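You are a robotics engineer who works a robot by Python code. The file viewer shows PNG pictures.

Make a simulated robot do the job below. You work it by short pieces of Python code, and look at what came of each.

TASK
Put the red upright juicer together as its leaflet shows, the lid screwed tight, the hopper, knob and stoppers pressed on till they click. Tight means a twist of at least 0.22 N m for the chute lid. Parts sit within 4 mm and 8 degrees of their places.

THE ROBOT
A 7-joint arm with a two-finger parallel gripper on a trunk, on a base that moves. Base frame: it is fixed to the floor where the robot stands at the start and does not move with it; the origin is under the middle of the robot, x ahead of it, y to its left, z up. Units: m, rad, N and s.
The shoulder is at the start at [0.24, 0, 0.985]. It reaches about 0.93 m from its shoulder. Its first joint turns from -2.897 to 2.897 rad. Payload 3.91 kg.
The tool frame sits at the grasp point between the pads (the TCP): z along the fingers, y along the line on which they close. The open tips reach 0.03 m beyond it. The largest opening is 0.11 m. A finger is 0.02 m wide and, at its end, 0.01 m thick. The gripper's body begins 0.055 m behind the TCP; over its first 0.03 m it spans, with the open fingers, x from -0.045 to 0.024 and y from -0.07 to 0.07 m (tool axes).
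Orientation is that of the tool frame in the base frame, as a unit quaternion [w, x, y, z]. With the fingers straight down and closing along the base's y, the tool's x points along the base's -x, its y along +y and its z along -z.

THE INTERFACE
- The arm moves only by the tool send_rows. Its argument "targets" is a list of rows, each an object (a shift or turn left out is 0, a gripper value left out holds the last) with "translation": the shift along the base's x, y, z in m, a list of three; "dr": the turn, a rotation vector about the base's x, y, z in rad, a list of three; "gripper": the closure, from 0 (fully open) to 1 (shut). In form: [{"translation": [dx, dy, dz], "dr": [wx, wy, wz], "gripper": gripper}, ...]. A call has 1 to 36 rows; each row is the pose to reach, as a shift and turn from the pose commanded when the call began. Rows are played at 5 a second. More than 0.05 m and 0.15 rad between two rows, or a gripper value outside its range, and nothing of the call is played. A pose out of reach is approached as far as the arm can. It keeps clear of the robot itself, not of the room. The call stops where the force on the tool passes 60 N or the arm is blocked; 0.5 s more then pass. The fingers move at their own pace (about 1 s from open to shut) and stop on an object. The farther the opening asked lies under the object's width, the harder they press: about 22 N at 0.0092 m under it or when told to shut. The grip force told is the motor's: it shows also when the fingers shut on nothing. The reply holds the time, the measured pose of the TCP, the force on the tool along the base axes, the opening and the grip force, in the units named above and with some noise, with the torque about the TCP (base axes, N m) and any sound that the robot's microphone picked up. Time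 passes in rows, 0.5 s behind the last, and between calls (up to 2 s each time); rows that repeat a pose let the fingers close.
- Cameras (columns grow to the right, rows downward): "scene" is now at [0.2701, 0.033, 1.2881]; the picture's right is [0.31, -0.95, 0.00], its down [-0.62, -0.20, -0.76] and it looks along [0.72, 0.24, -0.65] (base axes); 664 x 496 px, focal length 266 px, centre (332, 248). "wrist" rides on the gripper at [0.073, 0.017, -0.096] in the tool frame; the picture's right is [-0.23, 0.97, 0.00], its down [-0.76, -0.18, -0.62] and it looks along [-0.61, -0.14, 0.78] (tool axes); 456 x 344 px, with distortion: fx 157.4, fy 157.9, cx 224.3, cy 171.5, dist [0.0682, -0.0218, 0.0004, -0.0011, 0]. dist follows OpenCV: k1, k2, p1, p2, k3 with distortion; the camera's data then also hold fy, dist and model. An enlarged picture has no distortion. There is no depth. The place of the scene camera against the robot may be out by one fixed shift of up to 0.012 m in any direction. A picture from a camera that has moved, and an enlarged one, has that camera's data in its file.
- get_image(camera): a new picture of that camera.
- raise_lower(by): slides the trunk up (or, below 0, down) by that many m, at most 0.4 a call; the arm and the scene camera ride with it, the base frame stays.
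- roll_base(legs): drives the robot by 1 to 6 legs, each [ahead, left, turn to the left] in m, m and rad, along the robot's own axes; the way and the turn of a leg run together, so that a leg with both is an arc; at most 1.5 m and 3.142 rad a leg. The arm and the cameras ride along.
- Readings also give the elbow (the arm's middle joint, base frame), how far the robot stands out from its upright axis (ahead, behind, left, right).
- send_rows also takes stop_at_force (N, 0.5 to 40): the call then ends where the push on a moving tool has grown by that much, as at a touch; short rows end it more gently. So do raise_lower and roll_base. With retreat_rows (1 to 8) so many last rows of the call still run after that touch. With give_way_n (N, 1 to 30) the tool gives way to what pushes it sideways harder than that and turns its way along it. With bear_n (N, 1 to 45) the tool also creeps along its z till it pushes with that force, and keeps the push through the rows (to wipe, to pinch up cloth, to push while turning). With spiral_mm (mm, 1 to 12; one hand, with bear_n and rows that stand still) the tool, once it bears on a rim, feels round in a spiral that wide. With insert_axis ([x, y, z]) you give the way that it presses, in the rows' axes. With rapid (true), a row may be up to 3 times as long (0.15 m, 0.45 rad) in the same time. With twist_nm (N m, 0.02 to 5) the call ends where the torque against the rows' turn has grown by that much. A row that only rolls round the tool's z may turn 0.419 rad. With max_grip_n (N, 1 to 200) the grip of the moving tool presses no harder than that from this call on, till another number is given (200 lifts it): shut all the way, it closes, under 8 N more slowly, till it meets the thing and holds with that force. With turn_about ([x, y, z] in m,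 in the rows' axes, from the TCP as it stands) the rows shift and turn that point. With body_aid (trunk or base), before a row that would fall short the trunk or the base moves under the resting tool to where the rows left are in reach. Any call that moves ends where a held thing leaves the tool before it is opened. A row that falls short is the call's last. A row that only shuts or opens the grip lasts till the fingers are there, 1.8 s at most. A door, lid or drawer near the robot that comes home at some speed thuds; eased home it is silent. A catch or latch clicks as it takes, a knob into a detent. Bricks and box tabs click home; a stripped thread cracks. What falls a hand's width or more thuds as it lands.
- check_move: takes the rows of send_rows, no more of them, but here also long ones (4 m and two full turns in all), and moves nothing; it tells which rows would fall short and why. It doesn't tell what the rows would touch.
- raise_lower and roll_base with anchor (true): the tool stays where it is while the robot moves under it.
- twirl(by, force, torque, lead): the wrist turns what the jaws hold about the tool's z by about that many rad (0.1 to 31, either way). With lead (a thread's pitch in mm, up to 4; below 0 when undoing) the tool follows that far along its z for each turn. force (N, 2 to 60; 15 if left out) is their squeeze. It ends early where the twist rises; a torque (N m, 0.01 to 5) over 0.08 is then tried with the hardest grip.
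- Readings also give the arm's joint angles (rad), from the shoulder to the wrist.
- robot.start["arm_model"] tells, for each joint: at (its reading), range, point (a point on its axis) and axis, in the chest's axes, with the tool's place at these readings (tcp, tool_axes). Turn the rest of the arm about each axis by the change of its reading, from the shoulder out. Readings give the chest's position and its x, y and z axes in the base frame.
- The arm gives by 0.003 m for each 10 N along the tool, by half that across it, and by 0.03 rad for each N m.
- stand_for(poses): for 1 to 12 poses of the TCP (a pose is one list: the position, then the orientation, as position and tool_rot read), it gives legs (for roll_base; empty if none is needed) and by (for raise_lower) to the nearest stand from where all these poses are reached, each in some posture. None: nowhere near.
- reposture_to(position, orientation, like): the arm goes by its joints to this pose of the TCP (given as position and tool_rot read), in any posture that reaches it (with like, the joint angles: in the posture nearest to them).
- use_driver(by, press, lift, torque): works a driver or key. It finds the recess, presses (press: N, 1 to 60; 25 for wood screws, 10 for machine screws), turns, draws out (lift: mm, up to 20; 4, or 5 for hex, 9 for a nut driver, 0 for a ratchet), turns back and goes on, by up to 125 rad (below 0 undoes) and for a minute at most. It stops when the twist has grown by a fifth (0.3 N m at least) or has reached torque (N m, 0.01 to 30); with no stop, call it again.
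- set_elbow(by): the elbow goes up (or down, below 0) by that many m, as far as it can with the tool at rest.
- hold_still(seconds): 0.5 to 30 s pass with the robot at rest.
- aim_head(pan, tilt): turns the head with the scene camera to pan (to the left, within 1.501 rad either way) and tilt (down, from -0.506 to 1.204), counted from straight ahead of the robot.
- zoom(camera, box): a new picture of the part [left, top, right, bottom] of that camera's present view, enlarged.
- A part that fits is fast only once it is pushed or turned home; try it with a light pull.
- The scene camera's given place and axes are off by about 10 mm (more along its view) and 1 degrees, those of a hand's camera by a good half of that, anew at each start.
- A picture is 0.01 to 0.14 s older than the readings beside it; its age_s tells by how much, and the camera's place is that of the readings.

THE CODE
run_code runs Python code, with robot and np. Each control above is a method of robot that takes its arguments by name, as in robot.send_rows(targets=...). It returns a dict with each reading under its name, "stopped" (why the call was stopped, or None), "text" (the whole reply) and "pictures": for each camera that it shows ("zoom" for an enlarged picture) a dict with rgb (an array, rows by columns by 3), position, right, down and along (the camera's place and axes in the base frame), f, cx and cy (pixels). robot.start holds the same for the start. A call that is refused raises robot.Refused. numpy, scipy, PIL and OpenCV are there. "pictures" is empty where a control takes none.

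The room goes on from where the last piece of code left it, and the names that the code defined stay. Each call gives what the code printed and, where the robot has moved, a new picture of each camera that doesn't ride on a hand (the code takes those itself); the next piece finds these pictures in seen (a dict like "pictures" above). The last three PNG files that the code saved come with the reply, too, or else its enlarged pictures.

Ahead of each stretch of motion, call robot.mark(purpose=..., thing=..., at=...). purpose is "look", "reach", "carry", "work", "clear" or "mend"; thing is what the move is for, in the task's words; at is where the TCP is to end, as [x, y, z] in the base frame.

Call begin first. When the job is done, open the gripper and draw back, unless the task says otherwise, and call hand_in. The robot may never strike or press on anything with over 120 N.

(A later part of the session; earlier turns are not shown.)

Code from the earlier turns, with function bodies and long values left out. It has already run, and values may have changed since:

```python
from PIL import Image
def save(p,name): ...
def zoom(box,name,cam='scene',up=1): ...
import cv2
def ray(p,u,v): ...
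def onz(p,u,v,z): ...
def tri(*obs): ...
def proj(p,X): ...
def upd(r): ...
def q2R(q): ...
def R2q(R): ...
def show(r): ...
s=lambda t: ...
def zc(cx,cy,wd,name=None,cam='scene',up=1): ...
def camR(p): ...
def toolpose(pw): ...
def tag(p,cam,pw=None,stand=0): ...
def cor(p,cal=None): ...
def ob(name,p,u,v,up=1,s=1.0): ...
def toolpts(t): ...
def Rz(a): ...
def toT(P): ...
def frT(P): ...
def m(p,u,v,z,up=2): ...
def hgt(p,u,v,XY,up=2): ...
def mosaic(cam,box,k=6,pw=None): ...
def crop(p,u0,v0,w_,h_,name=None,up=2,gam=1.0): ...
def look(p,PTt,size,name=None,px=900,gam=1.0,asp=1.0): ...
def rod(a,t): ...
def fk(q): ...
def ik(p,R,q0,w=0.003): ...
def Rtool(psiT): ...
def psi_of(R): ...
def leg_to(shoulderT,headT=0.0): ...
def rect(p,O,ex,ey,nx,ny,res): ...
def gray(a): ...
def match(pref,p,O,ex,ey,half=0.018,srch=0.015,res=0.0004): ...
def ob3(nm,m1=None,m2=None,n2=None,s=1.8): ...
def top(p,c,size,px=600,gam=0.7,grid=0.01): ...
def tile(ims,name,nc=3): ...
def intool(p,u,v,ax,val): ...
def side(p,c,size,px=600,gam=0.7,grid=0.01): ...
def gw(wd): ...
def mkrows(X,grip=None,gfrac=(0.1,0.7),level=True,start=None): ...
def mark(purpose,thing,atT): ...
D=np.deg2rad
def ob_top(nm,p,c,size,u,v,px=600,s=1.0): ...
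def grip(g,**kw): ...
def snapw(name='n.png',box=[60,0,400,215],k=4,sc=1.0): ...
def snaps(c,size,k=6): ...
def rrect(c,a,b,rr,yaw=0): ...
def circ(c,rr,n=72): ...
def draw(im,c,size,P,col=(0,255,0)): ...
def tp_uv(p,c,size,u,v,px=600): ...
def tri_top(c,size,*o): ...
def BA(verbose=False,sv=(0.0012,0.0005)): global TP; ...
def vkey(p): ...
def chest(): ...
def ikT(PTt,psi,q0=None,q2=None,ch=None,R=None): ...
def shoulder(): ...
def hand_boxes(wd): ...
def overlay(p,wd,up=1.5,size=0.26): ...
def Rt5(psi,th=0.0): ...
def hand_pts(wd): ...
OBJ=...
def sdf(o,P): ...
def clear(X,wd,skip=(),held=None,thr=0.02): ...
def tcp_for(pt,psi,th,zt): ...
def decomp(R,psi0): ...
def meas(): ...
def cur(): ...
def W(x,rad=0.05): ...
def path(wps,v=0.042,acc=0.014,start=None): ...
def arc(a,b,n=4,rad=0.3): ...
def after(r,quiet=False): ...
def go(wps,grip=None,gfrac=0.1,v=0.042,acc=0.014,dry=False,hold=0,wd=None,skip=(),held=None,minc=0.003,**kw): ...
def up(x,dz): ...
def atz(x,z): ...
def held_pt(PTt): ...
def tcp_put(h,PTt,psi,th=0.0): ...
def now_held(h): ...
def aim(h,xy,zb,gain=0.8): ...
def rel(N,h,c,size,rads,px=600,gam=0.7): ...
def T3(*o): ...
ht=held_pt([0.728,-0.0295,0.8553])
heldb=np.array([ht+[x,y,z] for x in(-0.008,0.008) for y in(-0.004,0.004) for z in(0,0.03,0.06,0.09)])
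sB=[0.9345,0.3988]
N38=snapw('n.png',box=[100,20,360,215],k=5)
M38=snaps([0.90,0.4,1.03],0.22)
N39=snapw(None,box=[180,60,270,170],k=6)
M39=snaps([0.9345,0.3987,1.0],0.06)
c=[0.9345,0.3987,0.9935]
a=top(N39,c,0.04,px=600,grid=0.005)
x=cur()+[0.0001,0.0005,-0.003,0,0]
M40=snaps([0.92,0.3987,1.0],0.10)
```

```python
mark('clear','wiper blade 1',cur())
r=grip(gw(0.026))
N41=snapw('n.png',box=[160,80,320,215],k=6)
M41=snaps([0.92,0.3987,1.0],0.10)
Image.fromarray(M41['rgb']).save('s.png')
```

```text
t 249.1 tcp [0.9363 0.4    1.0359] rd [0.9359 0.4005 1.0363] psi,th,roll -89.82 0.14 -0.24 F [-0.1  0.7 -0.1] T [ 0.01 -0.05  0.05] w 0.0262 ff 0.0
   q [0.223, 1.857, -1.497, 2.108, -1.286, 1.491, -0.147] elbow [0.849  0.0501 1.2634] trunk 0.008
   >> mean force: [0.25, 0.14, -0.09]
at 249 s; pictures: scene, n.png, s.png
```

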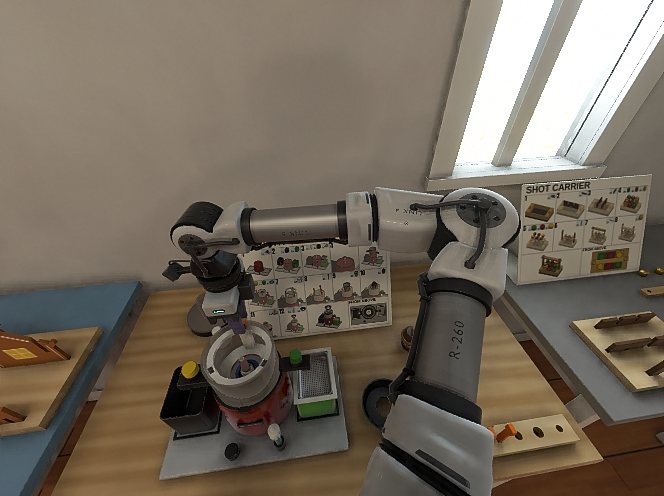

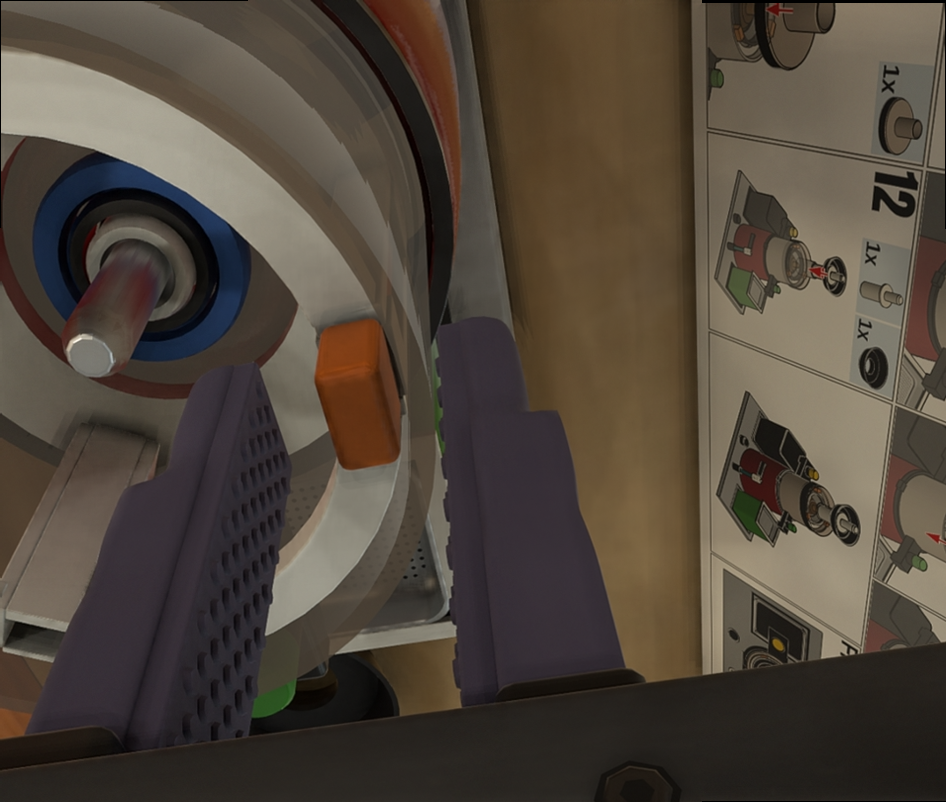

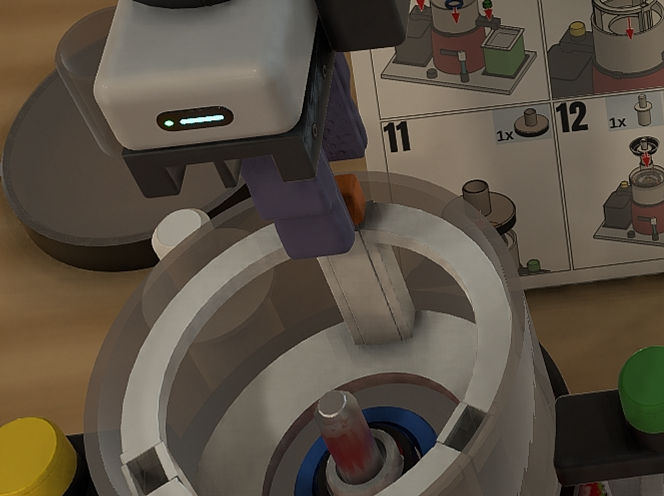

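```python
OBJ['w1']=('box',0.9347,0.3987,0.005,0.009,0.99,1.0095,0)
g2=np.array([0.7272,-0.0710,0.8753,D(-180),0])
x0=cur(); a_=atz(x0,1.085); b_=atz(g2,0.99)
A_=arc(a_,b_,3)
for w_,z_ in zip(A_,[1.085,1.06,1.02]): w_[2]=z_
mark('reach','wiper blade 2',g2)
X=go([W(a_,0.04)]+A_+[W(b_,0.06),W(atz(g2,0.915))],dry=True,skip=('w1','bowl','cage'))
print(np.round(X[::3],3))
```

```text
20 rows; clear {} 
[[ 0.935  0.399  1.049 -1.571  0.   ]
 [ 0.945  0.317  1.085 -1.788  0.   ]
 [ 0.94   0.2    1.075 -2.112  0.   ]
 [ 0.9    0.091  1.051 -2.439  0.   ]
 [ 0.83   0.001  1.019 -2.77   0.   ]
 [ 0.739 -0.063  0.983 -3.1    0.   ]
 [ 0.727 -0.071  0.918 -3.142  0.   ]]
at 249 s; pictures: scene
```

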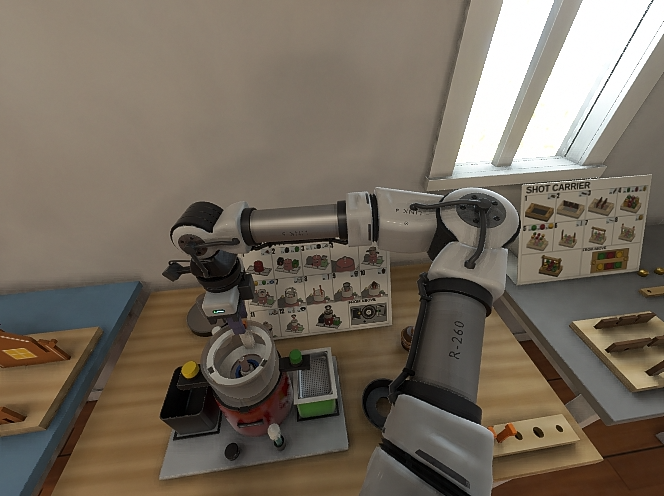

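```python
r=go([W(a_,0.04)]+A_+[W(b_,0.06),W(atz(g2,0.915))],skip=('w1','bowl','cage'))
N42=snapw('n.png',box=[60,0,400,215],k=4)
M42=snaps([0.89,0.3987,1.0],0.14)
Image.fromarray(M42['rgb']).save('s.png')
c=[0.7278,-0.0707,0.8553]
im=top(N42,c,0.04,px=600,grid=0.005); draw(im,c,0.04,rrect(c,0.0175,0.0095,0.001))
tile([im,side(M42,[0.9347,0.3987,1.0],0.05,grid=0.005)],'t.png',2)
```

```text
20 rows; clear {} 
t 253.4 tcp [ 0.7282 -0.0703  0.9137] rd [ 0.7305 -0.071   0.915 ] psi,th,roll -180.27 -0.13 -0.16 F [-0.2  0.4  0.8] T [-0.03  0.02  0.  ] w 0.0262 ff 0.1
   q [1.761, 1.634, -1.721, 2.314, -1.625, 1.415, 0.099] elbow [ 0.3712 -0.0698  1.1765] trunk 0.008
   cmd [ 0.7272 -0.071   0.915  -3.1416  0.    ]
at 253 s; pictures: scene, n.png, s.png, t.png
```

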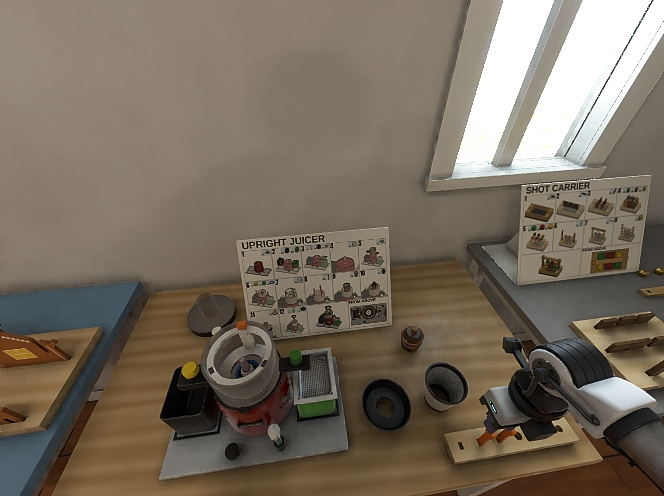

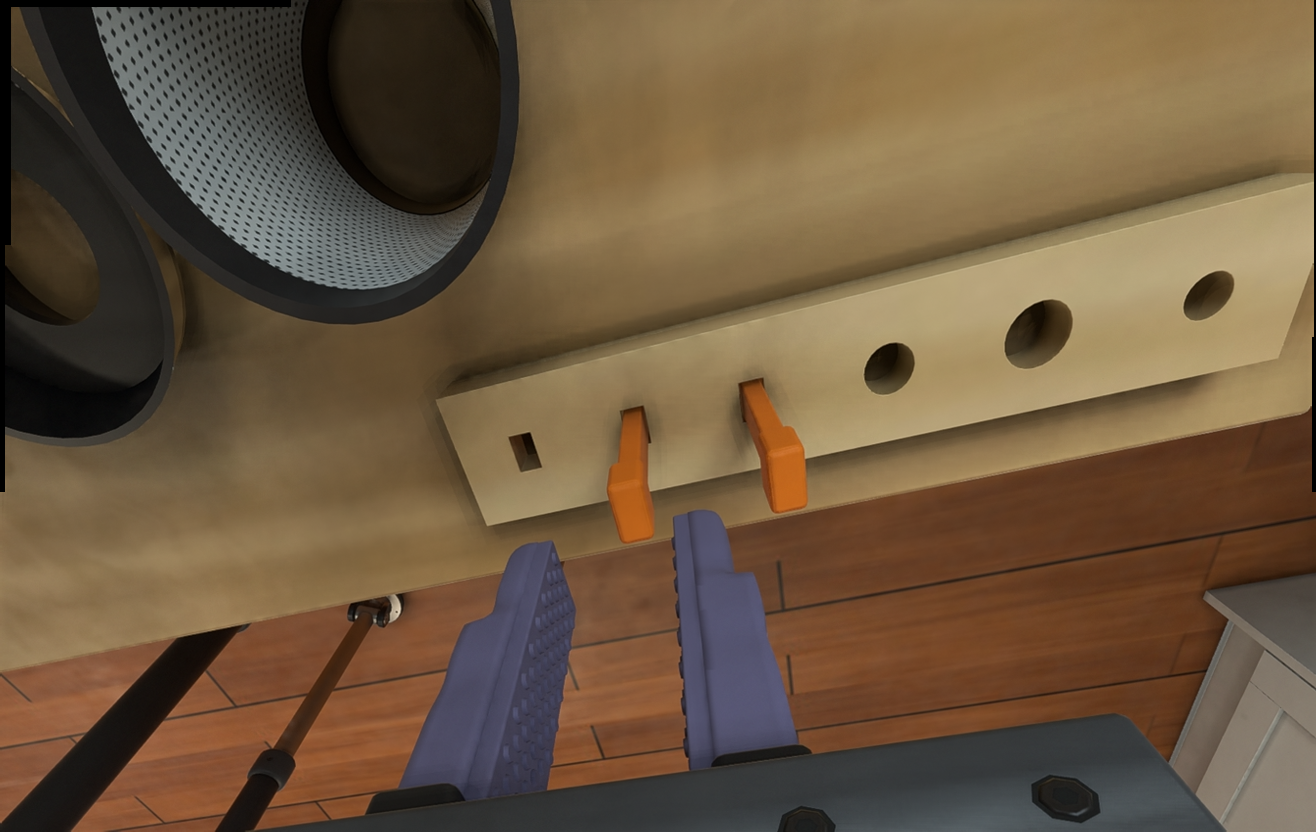

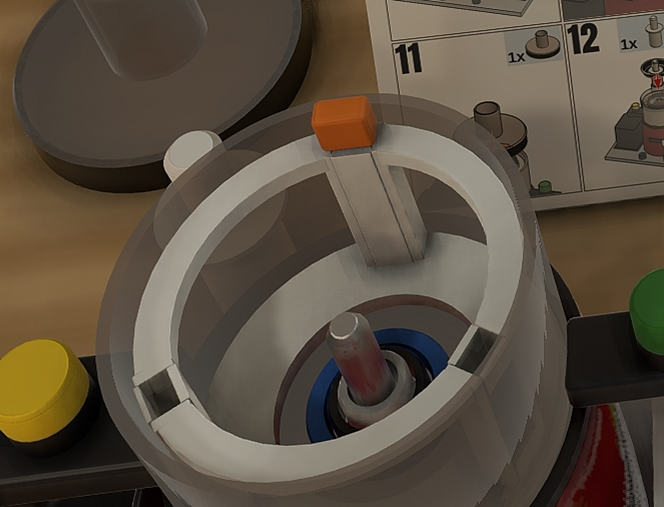

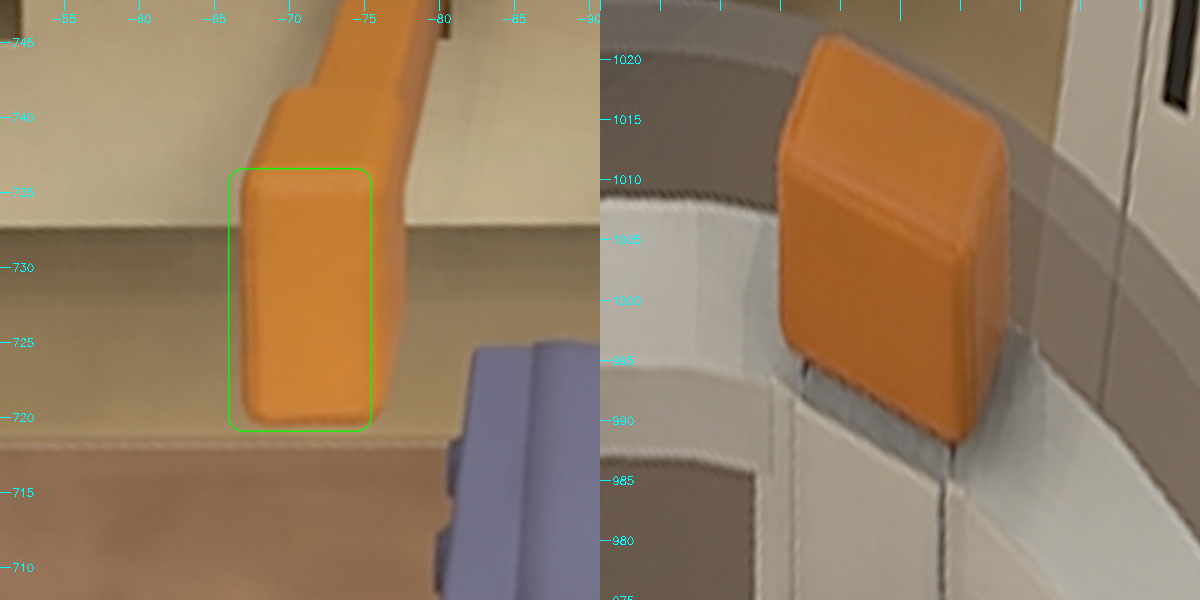

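```python
g2=np.array([0.7270,-0.0717,0.8753,D(-180),0])
r=go([W(atz(g2,0.895),0.01),W(g2)],v=0.014,acc=0.006,skip=('b2',),minc=0.002)
r=grip(1.0)
N43=snapw('n.png',box=[160,60,320,215],k=6)
c=[0.7278,-0.0716,0.8553]
print(held_pt(c))
```

```text
6 rows; clear {'b3': (12.8, 'finger', 3)} 
t 254.9 tcp [ 0.7267 -0.0719  0.8747] rd [ 0.7274 -0.0721  0.8756] psi,th,roll -180.22 -0.14 -0.11 F [-0.3  0.1  0. ] T [0.   0.01 0.02] w 0.0262 ff 0.1
   q [1.752, 1.588, -1.822, 2.293, -1.724, 1.368, 0.099] elbow [ 0.3761 -0.0728  1.1569] trunk 0.008
   cmd [ 0.727  -0.0717  0.8753 -3.1416  0.    ]
t 255.7 tcp [ 0.7267 -0.0719  0.8746] rd [ 0.7274 -0.0721  0.8756] psi,th,roll -180.22 -0.15 -0.10 F [-0.6 -0.4 -0.4] T [-0.   -0.01 -0.04] w 0.009 ff 22.2
   q [1.752, 1.588, -1.822, 2.293, -1.724, 1.368, 0.099] elbow [ 0.3761 -0.0728  1.1569] trunk 0.008
   >> mean force: [0.1, -0.24, -0.13]
[ 0.0011 -0.0003  0.0193]
at 256 s; pictures: scene, n.png
```

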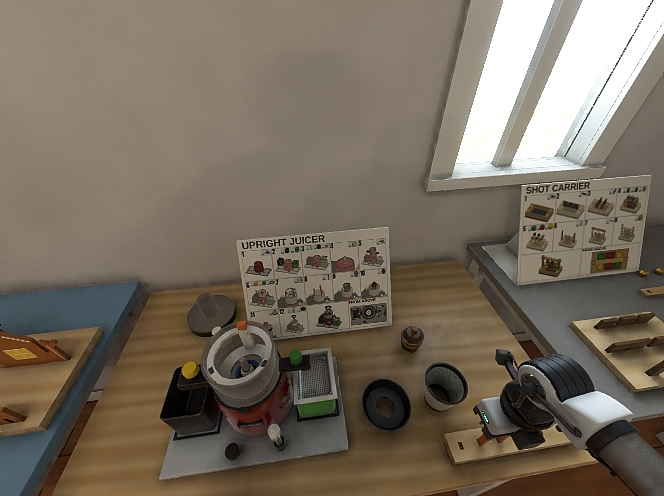

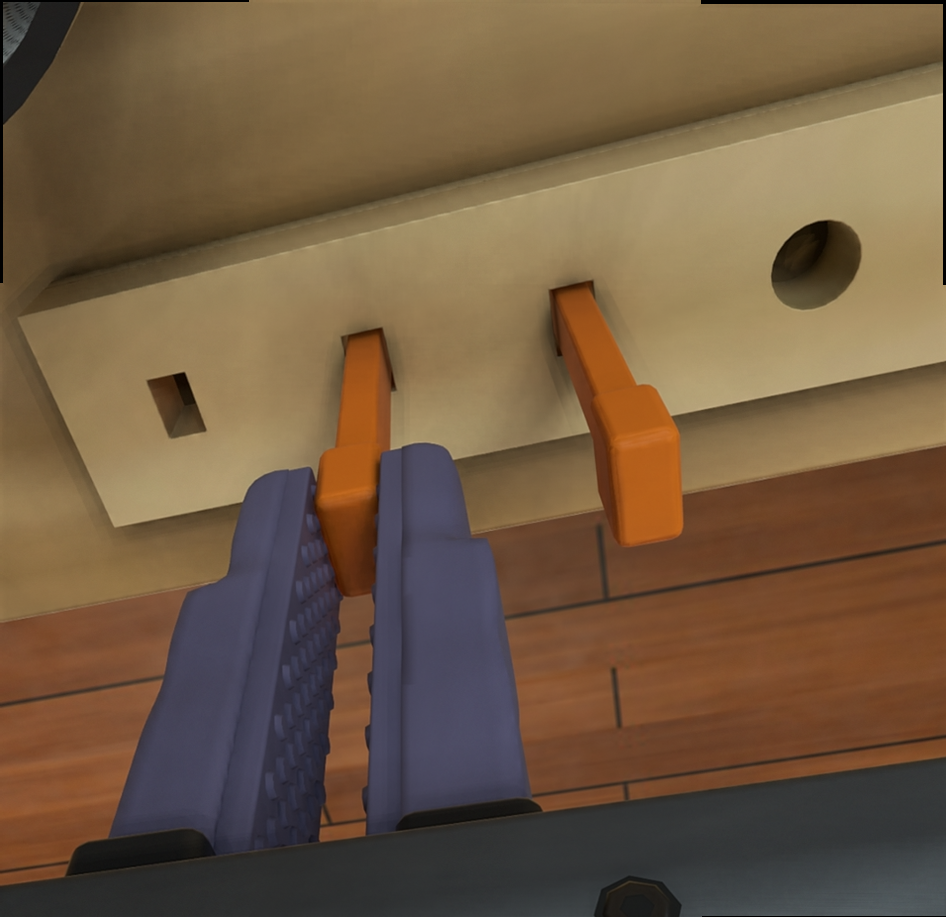

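```python
ims=[]
for c,yaw in (([0.8533,0.4455,0.9935],D(120)),([0.8535,0.352,0.9935],D(240))):
    for p_ in (N38,M42):
        im=top(p_,c,0.03,px=400,grid=0.005); draw(im,c,0.03,rrect(c,0.0087,0.0137,0.0003,yaw)); ims.append(im)
c=[0.7278,-0.0716,0.783]
im=top(N43,c,0.03,px=400,grid=0.005); draw(im,c,0.03,rrect(c,0.0118,0.0068,0.0003)); ims.append(im)
c=[0.7278,-0.0716,0.8553]
im=top(N43,c,0.03,px=400,grid=0.005); draw(im,c,0.03,rrect(c,0.0175,0.0095,0.0003)); ims.append(im)
tile(ims,'t.png',2)
```

```text
at 256 s; pictures: t.png
```

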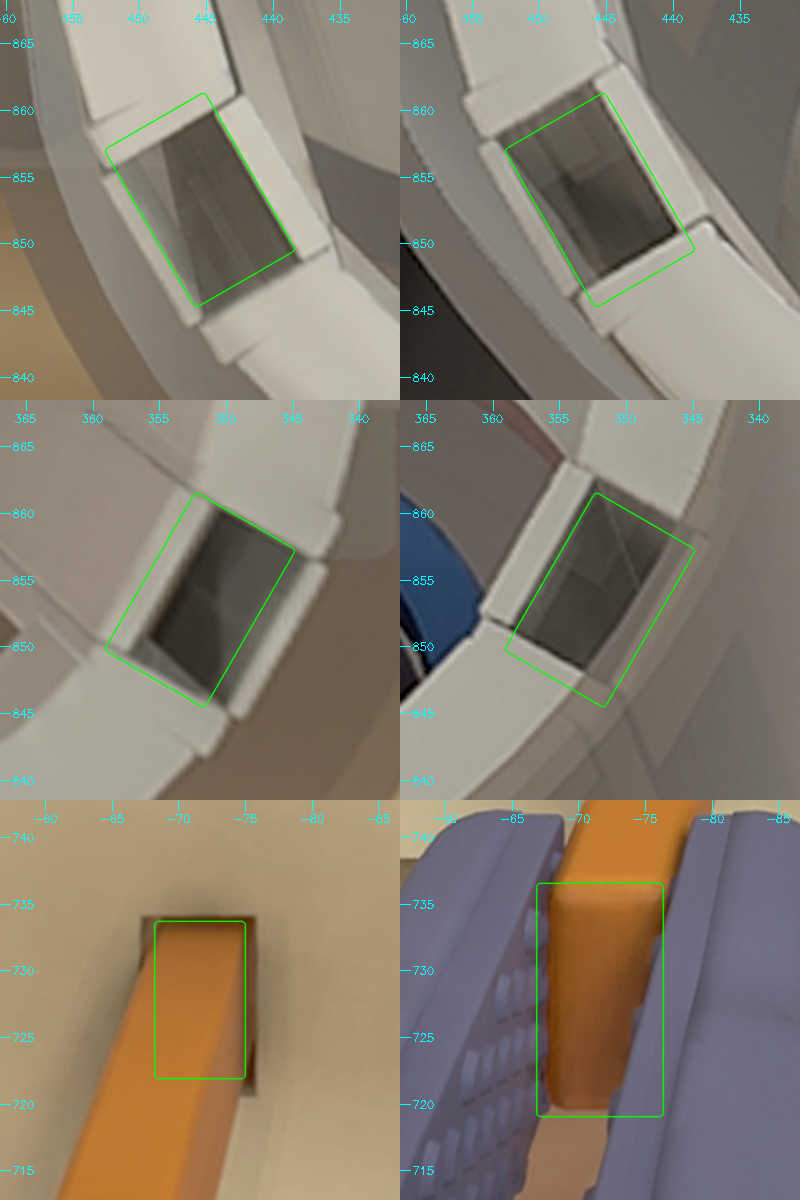

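```python
hb2=held_pt([0.7275,-0.0718,0.7655]); print(hb2)
OBJ.pop('b2',None)
sL=[0.8533,0.4457]
p2_=tcp_put(hb2,[sL[0],sL[1],1.0025],D(-150)); print(p2_)
x0=cur(); a_=atz(x0,1.02); b_=atz(p2_,1.16)
A_=arc(a_,b_,3)
for w_,z_ in zip(A_,[1.10,1.15,1.16]): w_[2]=z_
mark('carry','wiper blade 2 into the cage slot',atz(p2_,1.0357))
X=go([W(a_,0.07)]+A_+[W(b_,0.025),W(p2_)],dry=True,skip=('rack',),held=heldb)
print(np.round(X[::2],3))
```

```text
[0.0005 0.0001 0.1091]
[ 0.8528  0.4455  1.1116 -2.618   0.    ]
22 rows; clear {'bowl': (4.2, 'held', 21), 'cage': (7.4, 'held', 21), 'table': (19.2, 'held', 0)} 
[[ 0.727 -0.072  0.889 -3.142  0.   ]
 [ 0.727 -0.072  0.959 -3.141  0.   ]
 [ 0.753 -0.05   1.034 -3.112  0.   ]
 [ 0.807 -0.003  1.077 -3.048  0.   ]
 [ 0.855  0.057  1.111 -2.979  0.   ]
 [ 0.89   0.128  1.137 -2.909  0.   ]
 [ 0.907  0.209  1.153 -2.835  0.   ]
 [ 0.905  0.292  1.158 -2.761  0.   ]
 [ 0.883  0.373  1.16  -2.686  0.   ]
 [ 0.855  0.441  1.152 -2.622  0.   ]
 [ 0.853  0.445  1.115 -2.618  0.   ]]
at 256 s; pictures: scene
```

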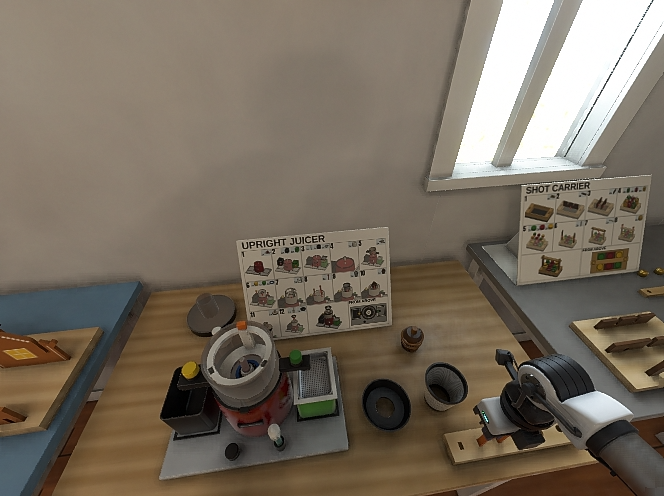

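```python
r=go([W(a_,0.07)]+A_+[W(b_,0.018),W(p2_)],skip=('rack',),held=heldb,acc=0.011)
def slotview(c,yaw,name='n.png'):
    N=snapw(None,box=[170,50,280,175],k=6); M=snaps([c[0],c[1],1.0],0.06); c=[c[0],c[1],0.9935]
    ims=[cv2.resize(N['rgb'],(528,600),interpolation=cv2.INTER_CUBIC),cv2.resize(M['rgb'],(600,600),interpolation=cv2.INTER_CUBIC),top(N,c,0.04,px=600,grid=0.005),top(M,c,0.04,px=600,grid=0.005)]
    tile(ims,name,2)
    for p_ in (N,M):
        d=np.array(c)-toT(cor(p_)['position']); print('shift per unit height',np.round(d[:2]/-d[2],3))
    return N,M
N44,M44=slotview(sL,D(120)); print(now_held(hb2))
```

```text
24 rows; clear {'bowl': (4.2, 'held', 22), 'cage': (7.4, 'held', 23), 'table': (15.7, 'held', 0)} 
t 261.0 tcp [0.8531 0.4453 1.1118] rd [0.8529 0.4458 1.1133] psi,th,roll -149.83 -0.04 -0.06 F [-0.3  0.6 -0.4] T [ 0.    0.   -0.03] w 0.009 ff 21.5
   q [0.122, 1.936, -1.278, 2.192, -1.108, 1.581, 1.145] elbow [0.854  0.0857 1.2984] trunk 0.008
   cmd [ 0.8528  0.4455  1.1116 -2.618   0.    ]
shift per unit height [-0.331 -0.077]
shift per unit height [0.521 0.407]
[0.8535 0.4457 1.0026]
at 261 s; pictures: scene, n.png
```

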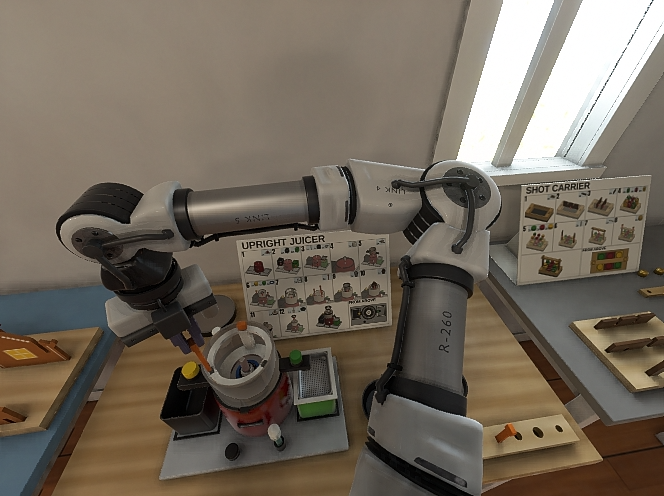

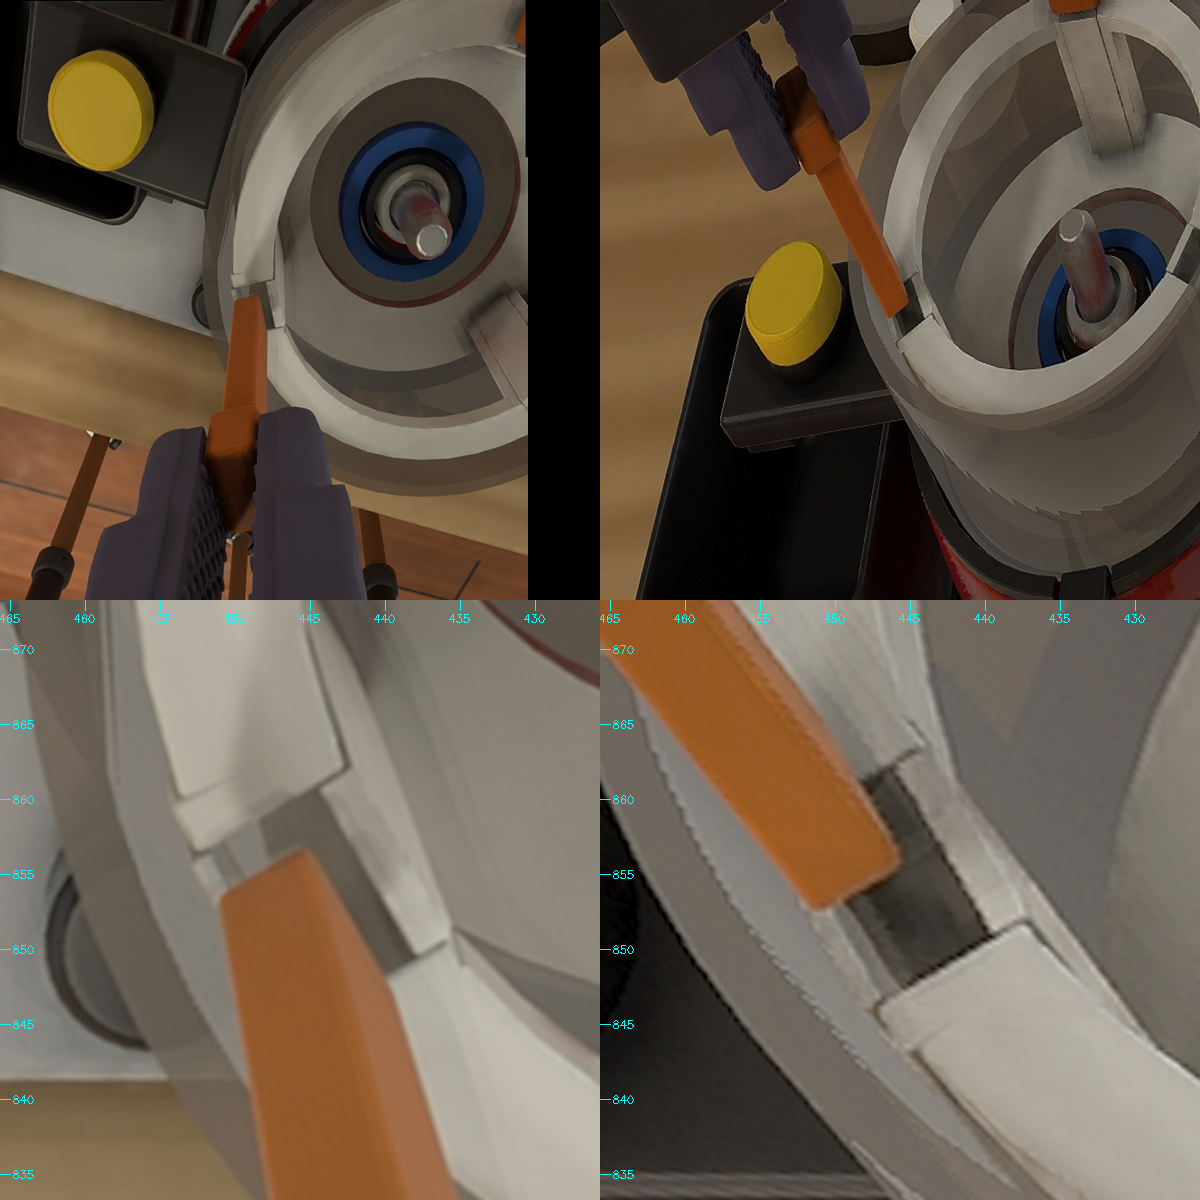

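```python
x=cur()+[0.0,-0.0011,-0.003,0,0]
r=go([W(x,0.001),W(atz(x,1.0355))],v=0.005,acc=0.0015,skip=('cage','bowl'),stop_at_force=3)
N45=snapw('n.png',box=[140,40,320,215],k=5)
M45=snaps([0.86,0.43,1.0],0.10)
Image.fromarray(M45['rgb']).save('s.png')
```

```text
19 rows; clear {} 
t 264.9 tcp [0.8539 0.4448 1.0375] rd [0.8539 0.444  1.0368] psi,th,roll -149.87 -0.21 -0.07 F [0.1 0.4 0.6] T [ 0.03 -0.02  0.  ] w 0.009 ff 22.0
   q [0.108, 1.855, -1.45, 2.271, -1.278, 1.477, 1.185] elbow [0.8691 0.084  1.2638] trunk 0.008
   cmd [ 0.8528  0.4444  1.0355 -2.618   0.    ]
at 265 s; pictures: scene, n.png, s.png
```

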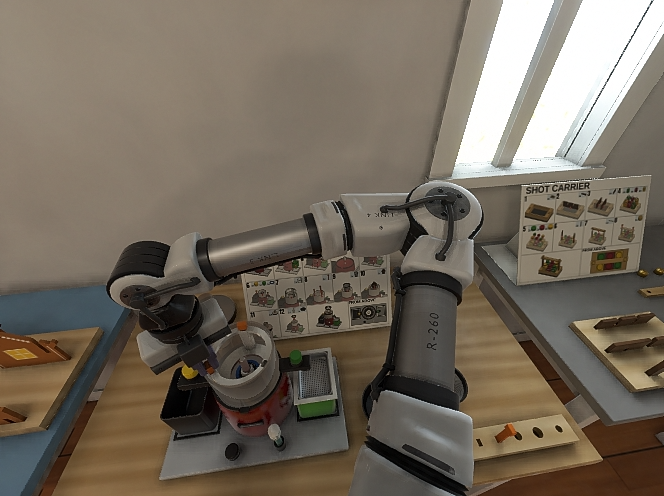

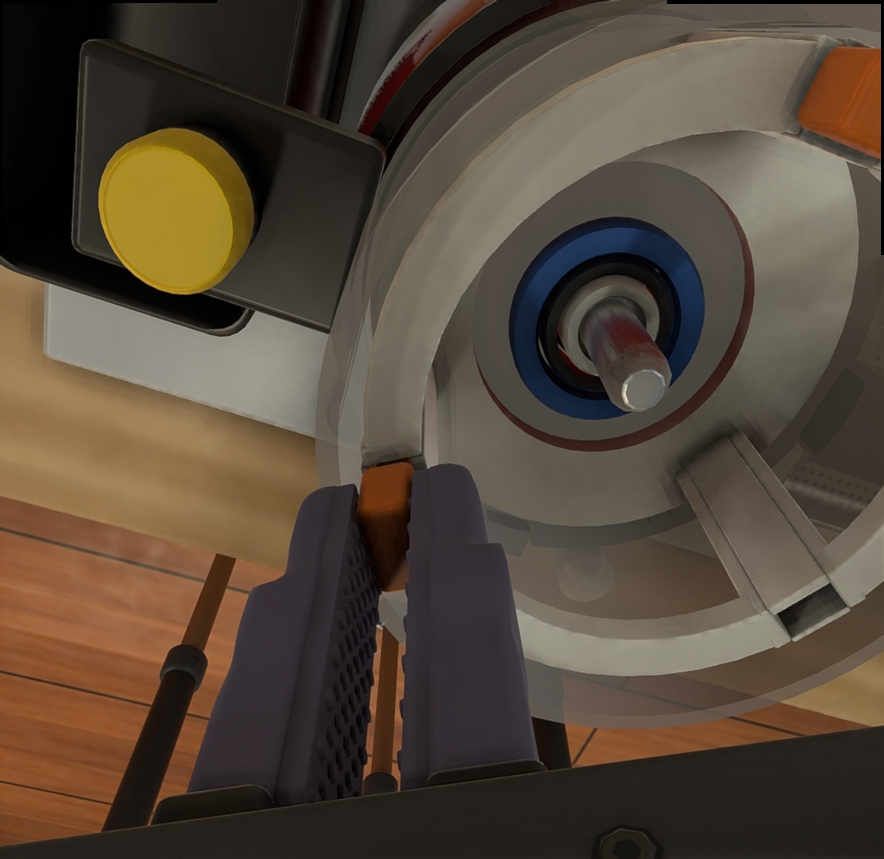

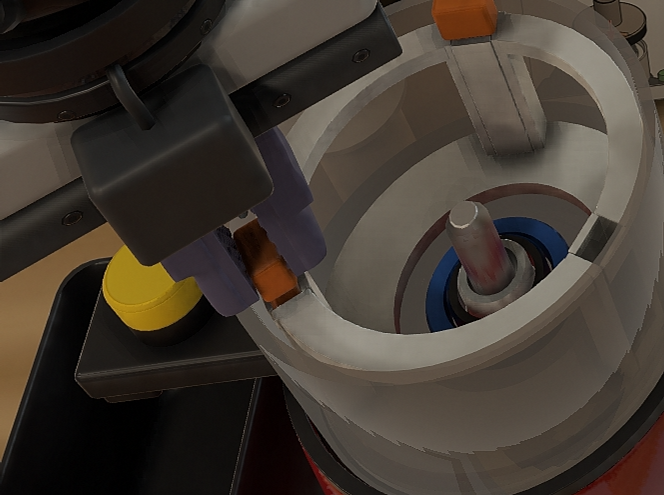

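```python
mark('clear','wiper blade 2',up(cur(),0.05))
r=grip(gw(0.026))
OBJ['w2']=('box',0.8533,0.4457,0.005,0.009,0.99,1.0095,D(120))
c=[0.728,-0.1126,0.8553]
im=top(N43,c,0.04,px=500,grid=0.005); draw(im,c,0.04,rrect(c,0.0175,0.0095,0.001))
g3=np.array([0.7272,-0.1135,0.8753,D(-180),0])
x0=cur(); a_=atz(x0,1.09); b_=atz(g3,0.99)
A_=arc(a_,b_,3)
for w_,z_ in zip(A_,[1.09,1.065,1.02]): w_[2]=z_
mark('reach','wiper blade 3',g3)
r=go([W(a_,0.03)]+A_+[W(b_,0.06),W(atz(g3,0.905))],skip=('w2','bowl','cage'))
N46=snapw(None,box=[160,40,320,215],k=6)
M46=snaps([0.88,0.3987,1.0],0.14)
im2=top(N46,c,0.04,px=500,grid=0.005); draw(im2,c,0.04,rrect(c,0.0175,0.0095,0.001))
tile([im,im2],'t.png',2); Image.fromarray(M46['rgb']).save('s.png')
```

```text
t 265.7 tcp [0.8539 0.4448 1.0376] rd [0.8539 0.444  1.0368] psi,th,roll -149.87 -0.21 -0.08 F [0.7 1.  0.1] T [0.04 0.   0.01] w 0.026 ff 0.1
   q [0.108, 1.855, -1.45, 2.271, -1.278, 1.477, 1.183] elbow [0.8691 0.084  1.2638] trunk 0.008
   >> mean force: [0.11, 0.18, 0.02]
22 rows; clear {} 
t 270.5 tcp [ 0.7265 -0.1146  0.9053] rd [ 0.7269 -0.1133  0.9053] psi,th,roll -179.95 -0.02 0.17 F [ 1.2 -0.2  0.3] T [-0.01  0.01  0.  ] w 0.026 ff 0.0
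   q [1.775, 1.48, -1.662, 2.192, -1.698, 1.552, -0.033] elbow [ 0.3654 -0.0678  1.1216] trunk 0.008
   cmd [ 0.7272 -0.1135  0.905  -3.1416  0.    ]
at 271 s; pictures: scene, t.png, s.png
```

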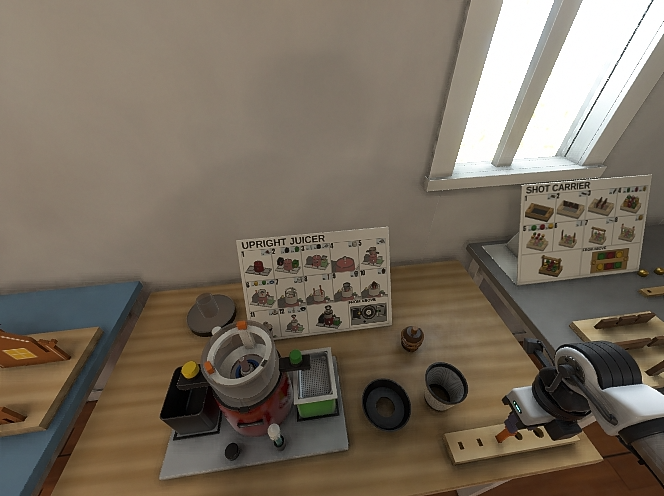

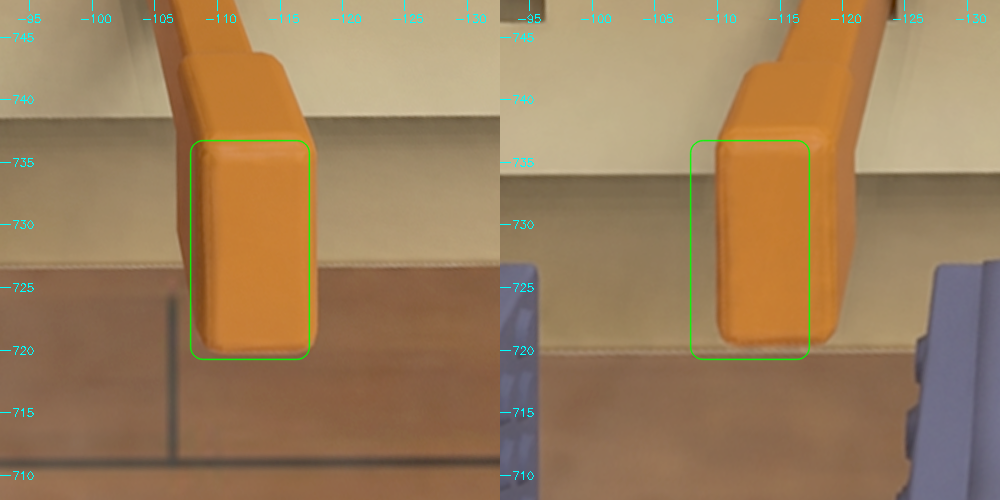

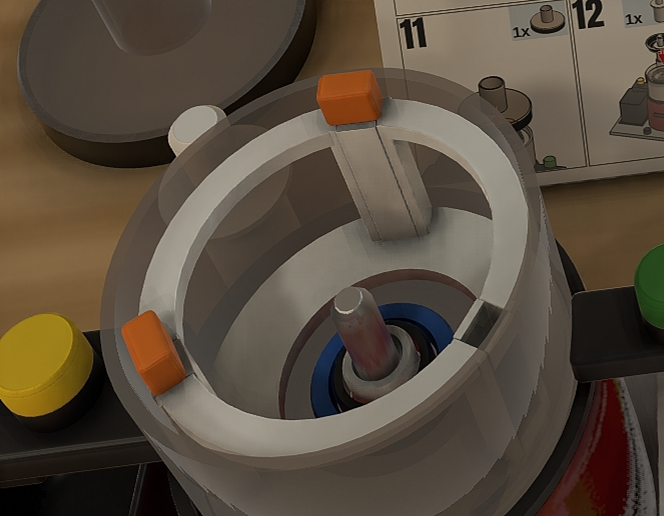

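```python
g3=np.array([0.7279,-0.1137,0.8755,D(-180),0])
r=go([W(atz(g3,0.893),0.01),W(g3)],v=0.012,acc=0.006,skip=('b3',),minc=0.002)
r=grip(1.0)
N47=snapw(None,box=[160,60,320,215],k=6)
ims=[]
c=[0.728,-0.1137,0.783]
im=top(N47,c,0.03,px=450,grid=0.005); draw(im,c,0.03,rrect(c,0.0118,0.0068,0.0003)); ims.append(im)
c=[0.728,-0.1137,0.8553]
im=top(N47,c,0.03,px=450,grid=0.005); draw(im,c,0.03,rrect(c,0.0175,0.0095,0.0003)); ims.append(im)
tile(ims,'t.png',2)
```

```text
5 rows; clear {} 
t 271.8 tcp [ 0.7287 -0.1144  0.8751] rd [ 0.7273 -0.1144  0.8752] psi,th,roll -180.03 -0.01 0.06 F [-0.2  0.5  0.7] T [-0.02  0.02 -0.01] w 0.026 ff 0.1
   q [1.768, 1.449, -1.728, 2.171, -1.763, 1.511, -0.037] elbow [ 0.3685 -0.0643  1.1109] trunk 0.008
   cmd [ 0.7279 -0.1137  0.8755 -3.1416  0.    ]
t 272.8 tcp [ 0.7287 -0.1144  0.8749] rd [ 0.7272 -0.1145  0.8749] psi,th,roll -180.03 -0.01 0.06 F [-0.1 -0.3 -0.2] T [-0.   -0.01 -0.04] w 0.009 ff 21.8
   q [1.768, 1.449, -1.73, 2.171, -1.763, 1.511, -0.037] elbow [ 0.372  -0.0651  1.1092] trunk 0.008
   >> mean force: [0.35, -0.12, 0.06]
at 273 s; pictures: scene, t.png
```

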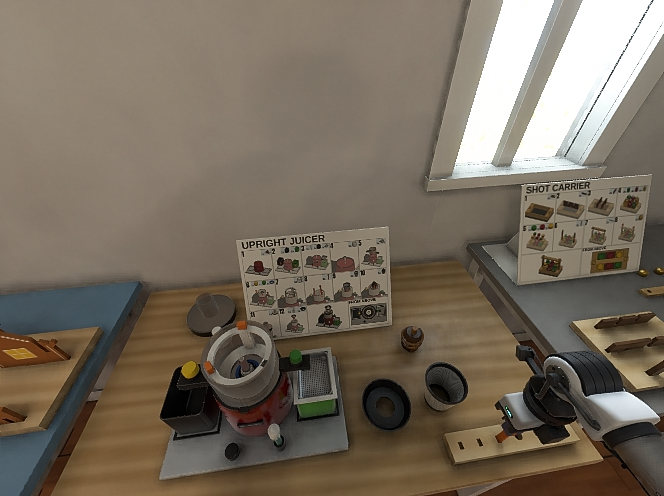

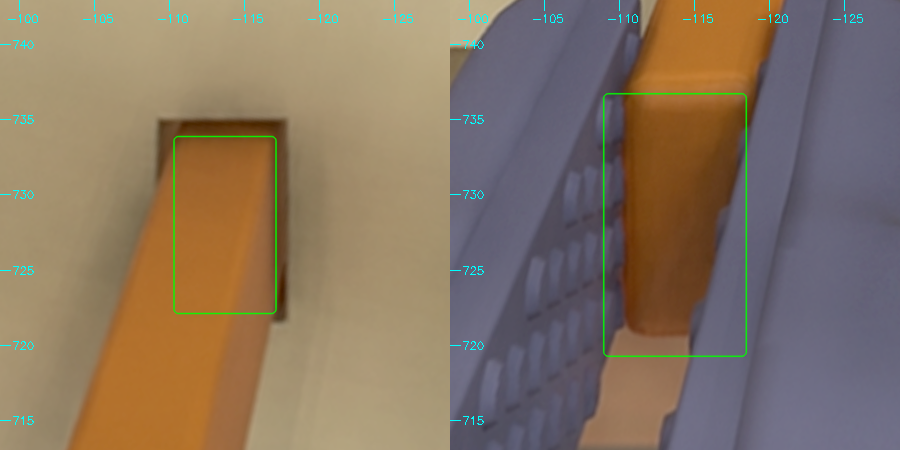

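```python
hb3=held_pt([0.7284,-0.1135,0.7655]); print(hb3)
OBJ.pop('b3',None)
sR=[0.8538,0.3517]
p3_=tcp_put(hb3,[sR[0],sR[1],1.0025],D(-210)); print(p3_)
x0=cur(); a_=atz(x0,1.02); b_=atz(p3_,1.165)
A_=arc(a_,b_,3)
for w_,z_ in zip(A_,[1.10,1.15,1.165]): w_[2]=z_
mark('carry','wiper blade 3 into the cage slot',atz(p3_,1.0357))
r=go([W(a_,0.07)]+A_+[W(b_,0.018),W(p3_)],skip=('rack',),held=heldb,acc=0.011)
N48,M48=slotview(sR,D(240)); print(now_held(hb3))
```

```text
[-0.0003 -0.0011  0.1094]
[ 0.8536  0.3506  1.1119 -3.6652  0.    ]
22 rows; clear {'bowl': (0.9, 'held', 20), 'cage': (7.7, 'held', 21), 'table': (16.1, 'held', 0)} 
Traceback (most recent call last):
  File "code101", line 9, in <module>
    r=go([W(a_,0.07)]+A_+[W(b_,0.018),W(p3_)],skip=('rack',),held=heldb,acc=0.011)
  File "code50", line 51, in go
    if cl and min(a[0] for a in cl.values())<minc*1000: raise RuntimeError('too close')
                                                        ^^^^^^^^^^^^^^^^^^^^^^^^^^^^^^^
RuntimeError: too close
at 273 s; pictures: scene
```

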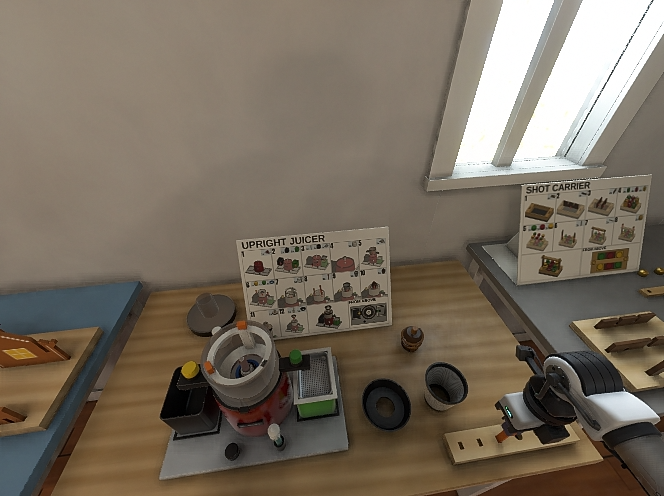

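```python
p3_=tcp_put(hb3,[sR[0],sR[1]+0.0003,1.0070],D(-210)); print(p3_)
b_=atz(p3_,1.168)
A_=arc(a_,b_,3)
for w_,z_ in zip(A_,[1.10,1.15,1.168]): w_[2]=z_
r=go([W(a_,0.07)]+A_+[W(b_,0.018),W(p3_)],skip=('rack',),held=heldb,acc=0.011,minc=0.002)
N48,M48=slotview(sR,D(240)); print(now_held(hb3))
```

```text
[ 0.8536  0.3509  1.1164 -3.6652  0.    ]
22 rows; clear {'bowl': (2.0, 'held', 21), 'cage': (12.2, 'held', 21), 'table': (16.1, 'held', 0)} 
t 277.5 tcp [0.8536 0.3509 1.1159] rd [0.8532 0.3524 1.115 ] psi,th,roll -210.22 0.00 -0.10 F [-0.5  0.  -0.3] T [-0.02 -0.01 -0.02] w 0.009 ff 22.1
   q [0.454, 1.932, -1.196, 2.316, -1.056, 1.583, 2.005] elbow [ 0.7907 -0.0057  1.2959] trunk 0.008
   cmd [ 0.8536  0.3509  1.1164 -3.6652  0.    ]
shift per unit height [-0.228  0.249]
shift per unit height [0.522 0.21 ]
[0.8539 0.3522 1.0066]
at 278 s; pictures: scene, n.png
```

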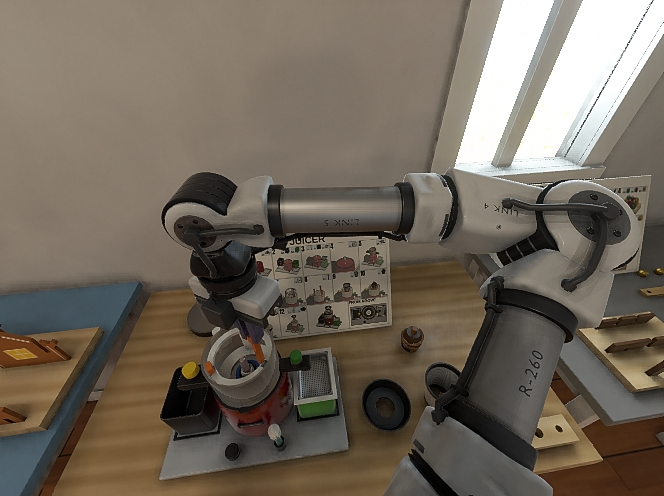

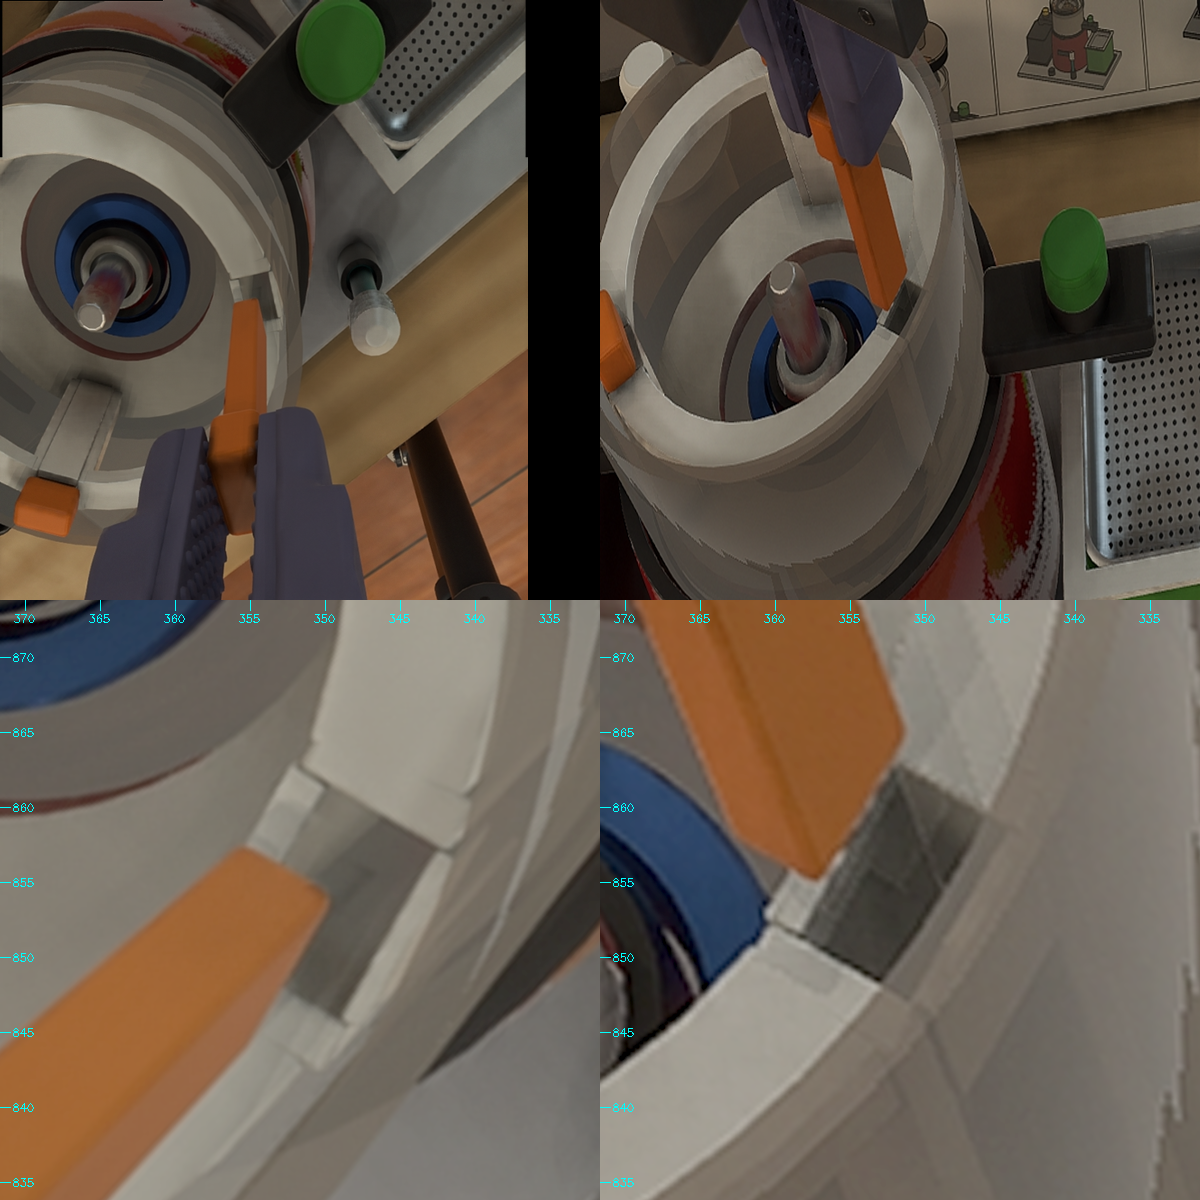

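```python
x=cur()+[-0.0001,-0.0027,-0.0085,0,0]
r=go([W(x)],v=0.005,acc=0.003,skip=('cage','bowl'))
N49,M49=slotview(sR,D(240)); print(now_held(hb3))
```

```text
4 rows; clear {} 
t 278.5 tcp [0.8554 0.3493 1.1064] rd [0.8538 0.3493 1.1079] psi,th,roll -210.23 -0.05 0.02 F [ 0.4 -0.7  0.6] T [-0.02  0.01  0.  ] w 0.009 ff 21.8
   q [0.461, 1.923, -1.213, 2.33, -1.075, 1.571, 2.004] elbow [ 0.7896 -0.0071  1.295 ] trunk 0.008
   cmd [ 0.8535  0.3482  1.1079 -3.6652  0.    ]
shift per unit height [-0.246  0.267]
shift per unit height [0.521 0.209]
[0.8557 0.3503 0.9971]
at 279 s; pictures: scene, n.png
```

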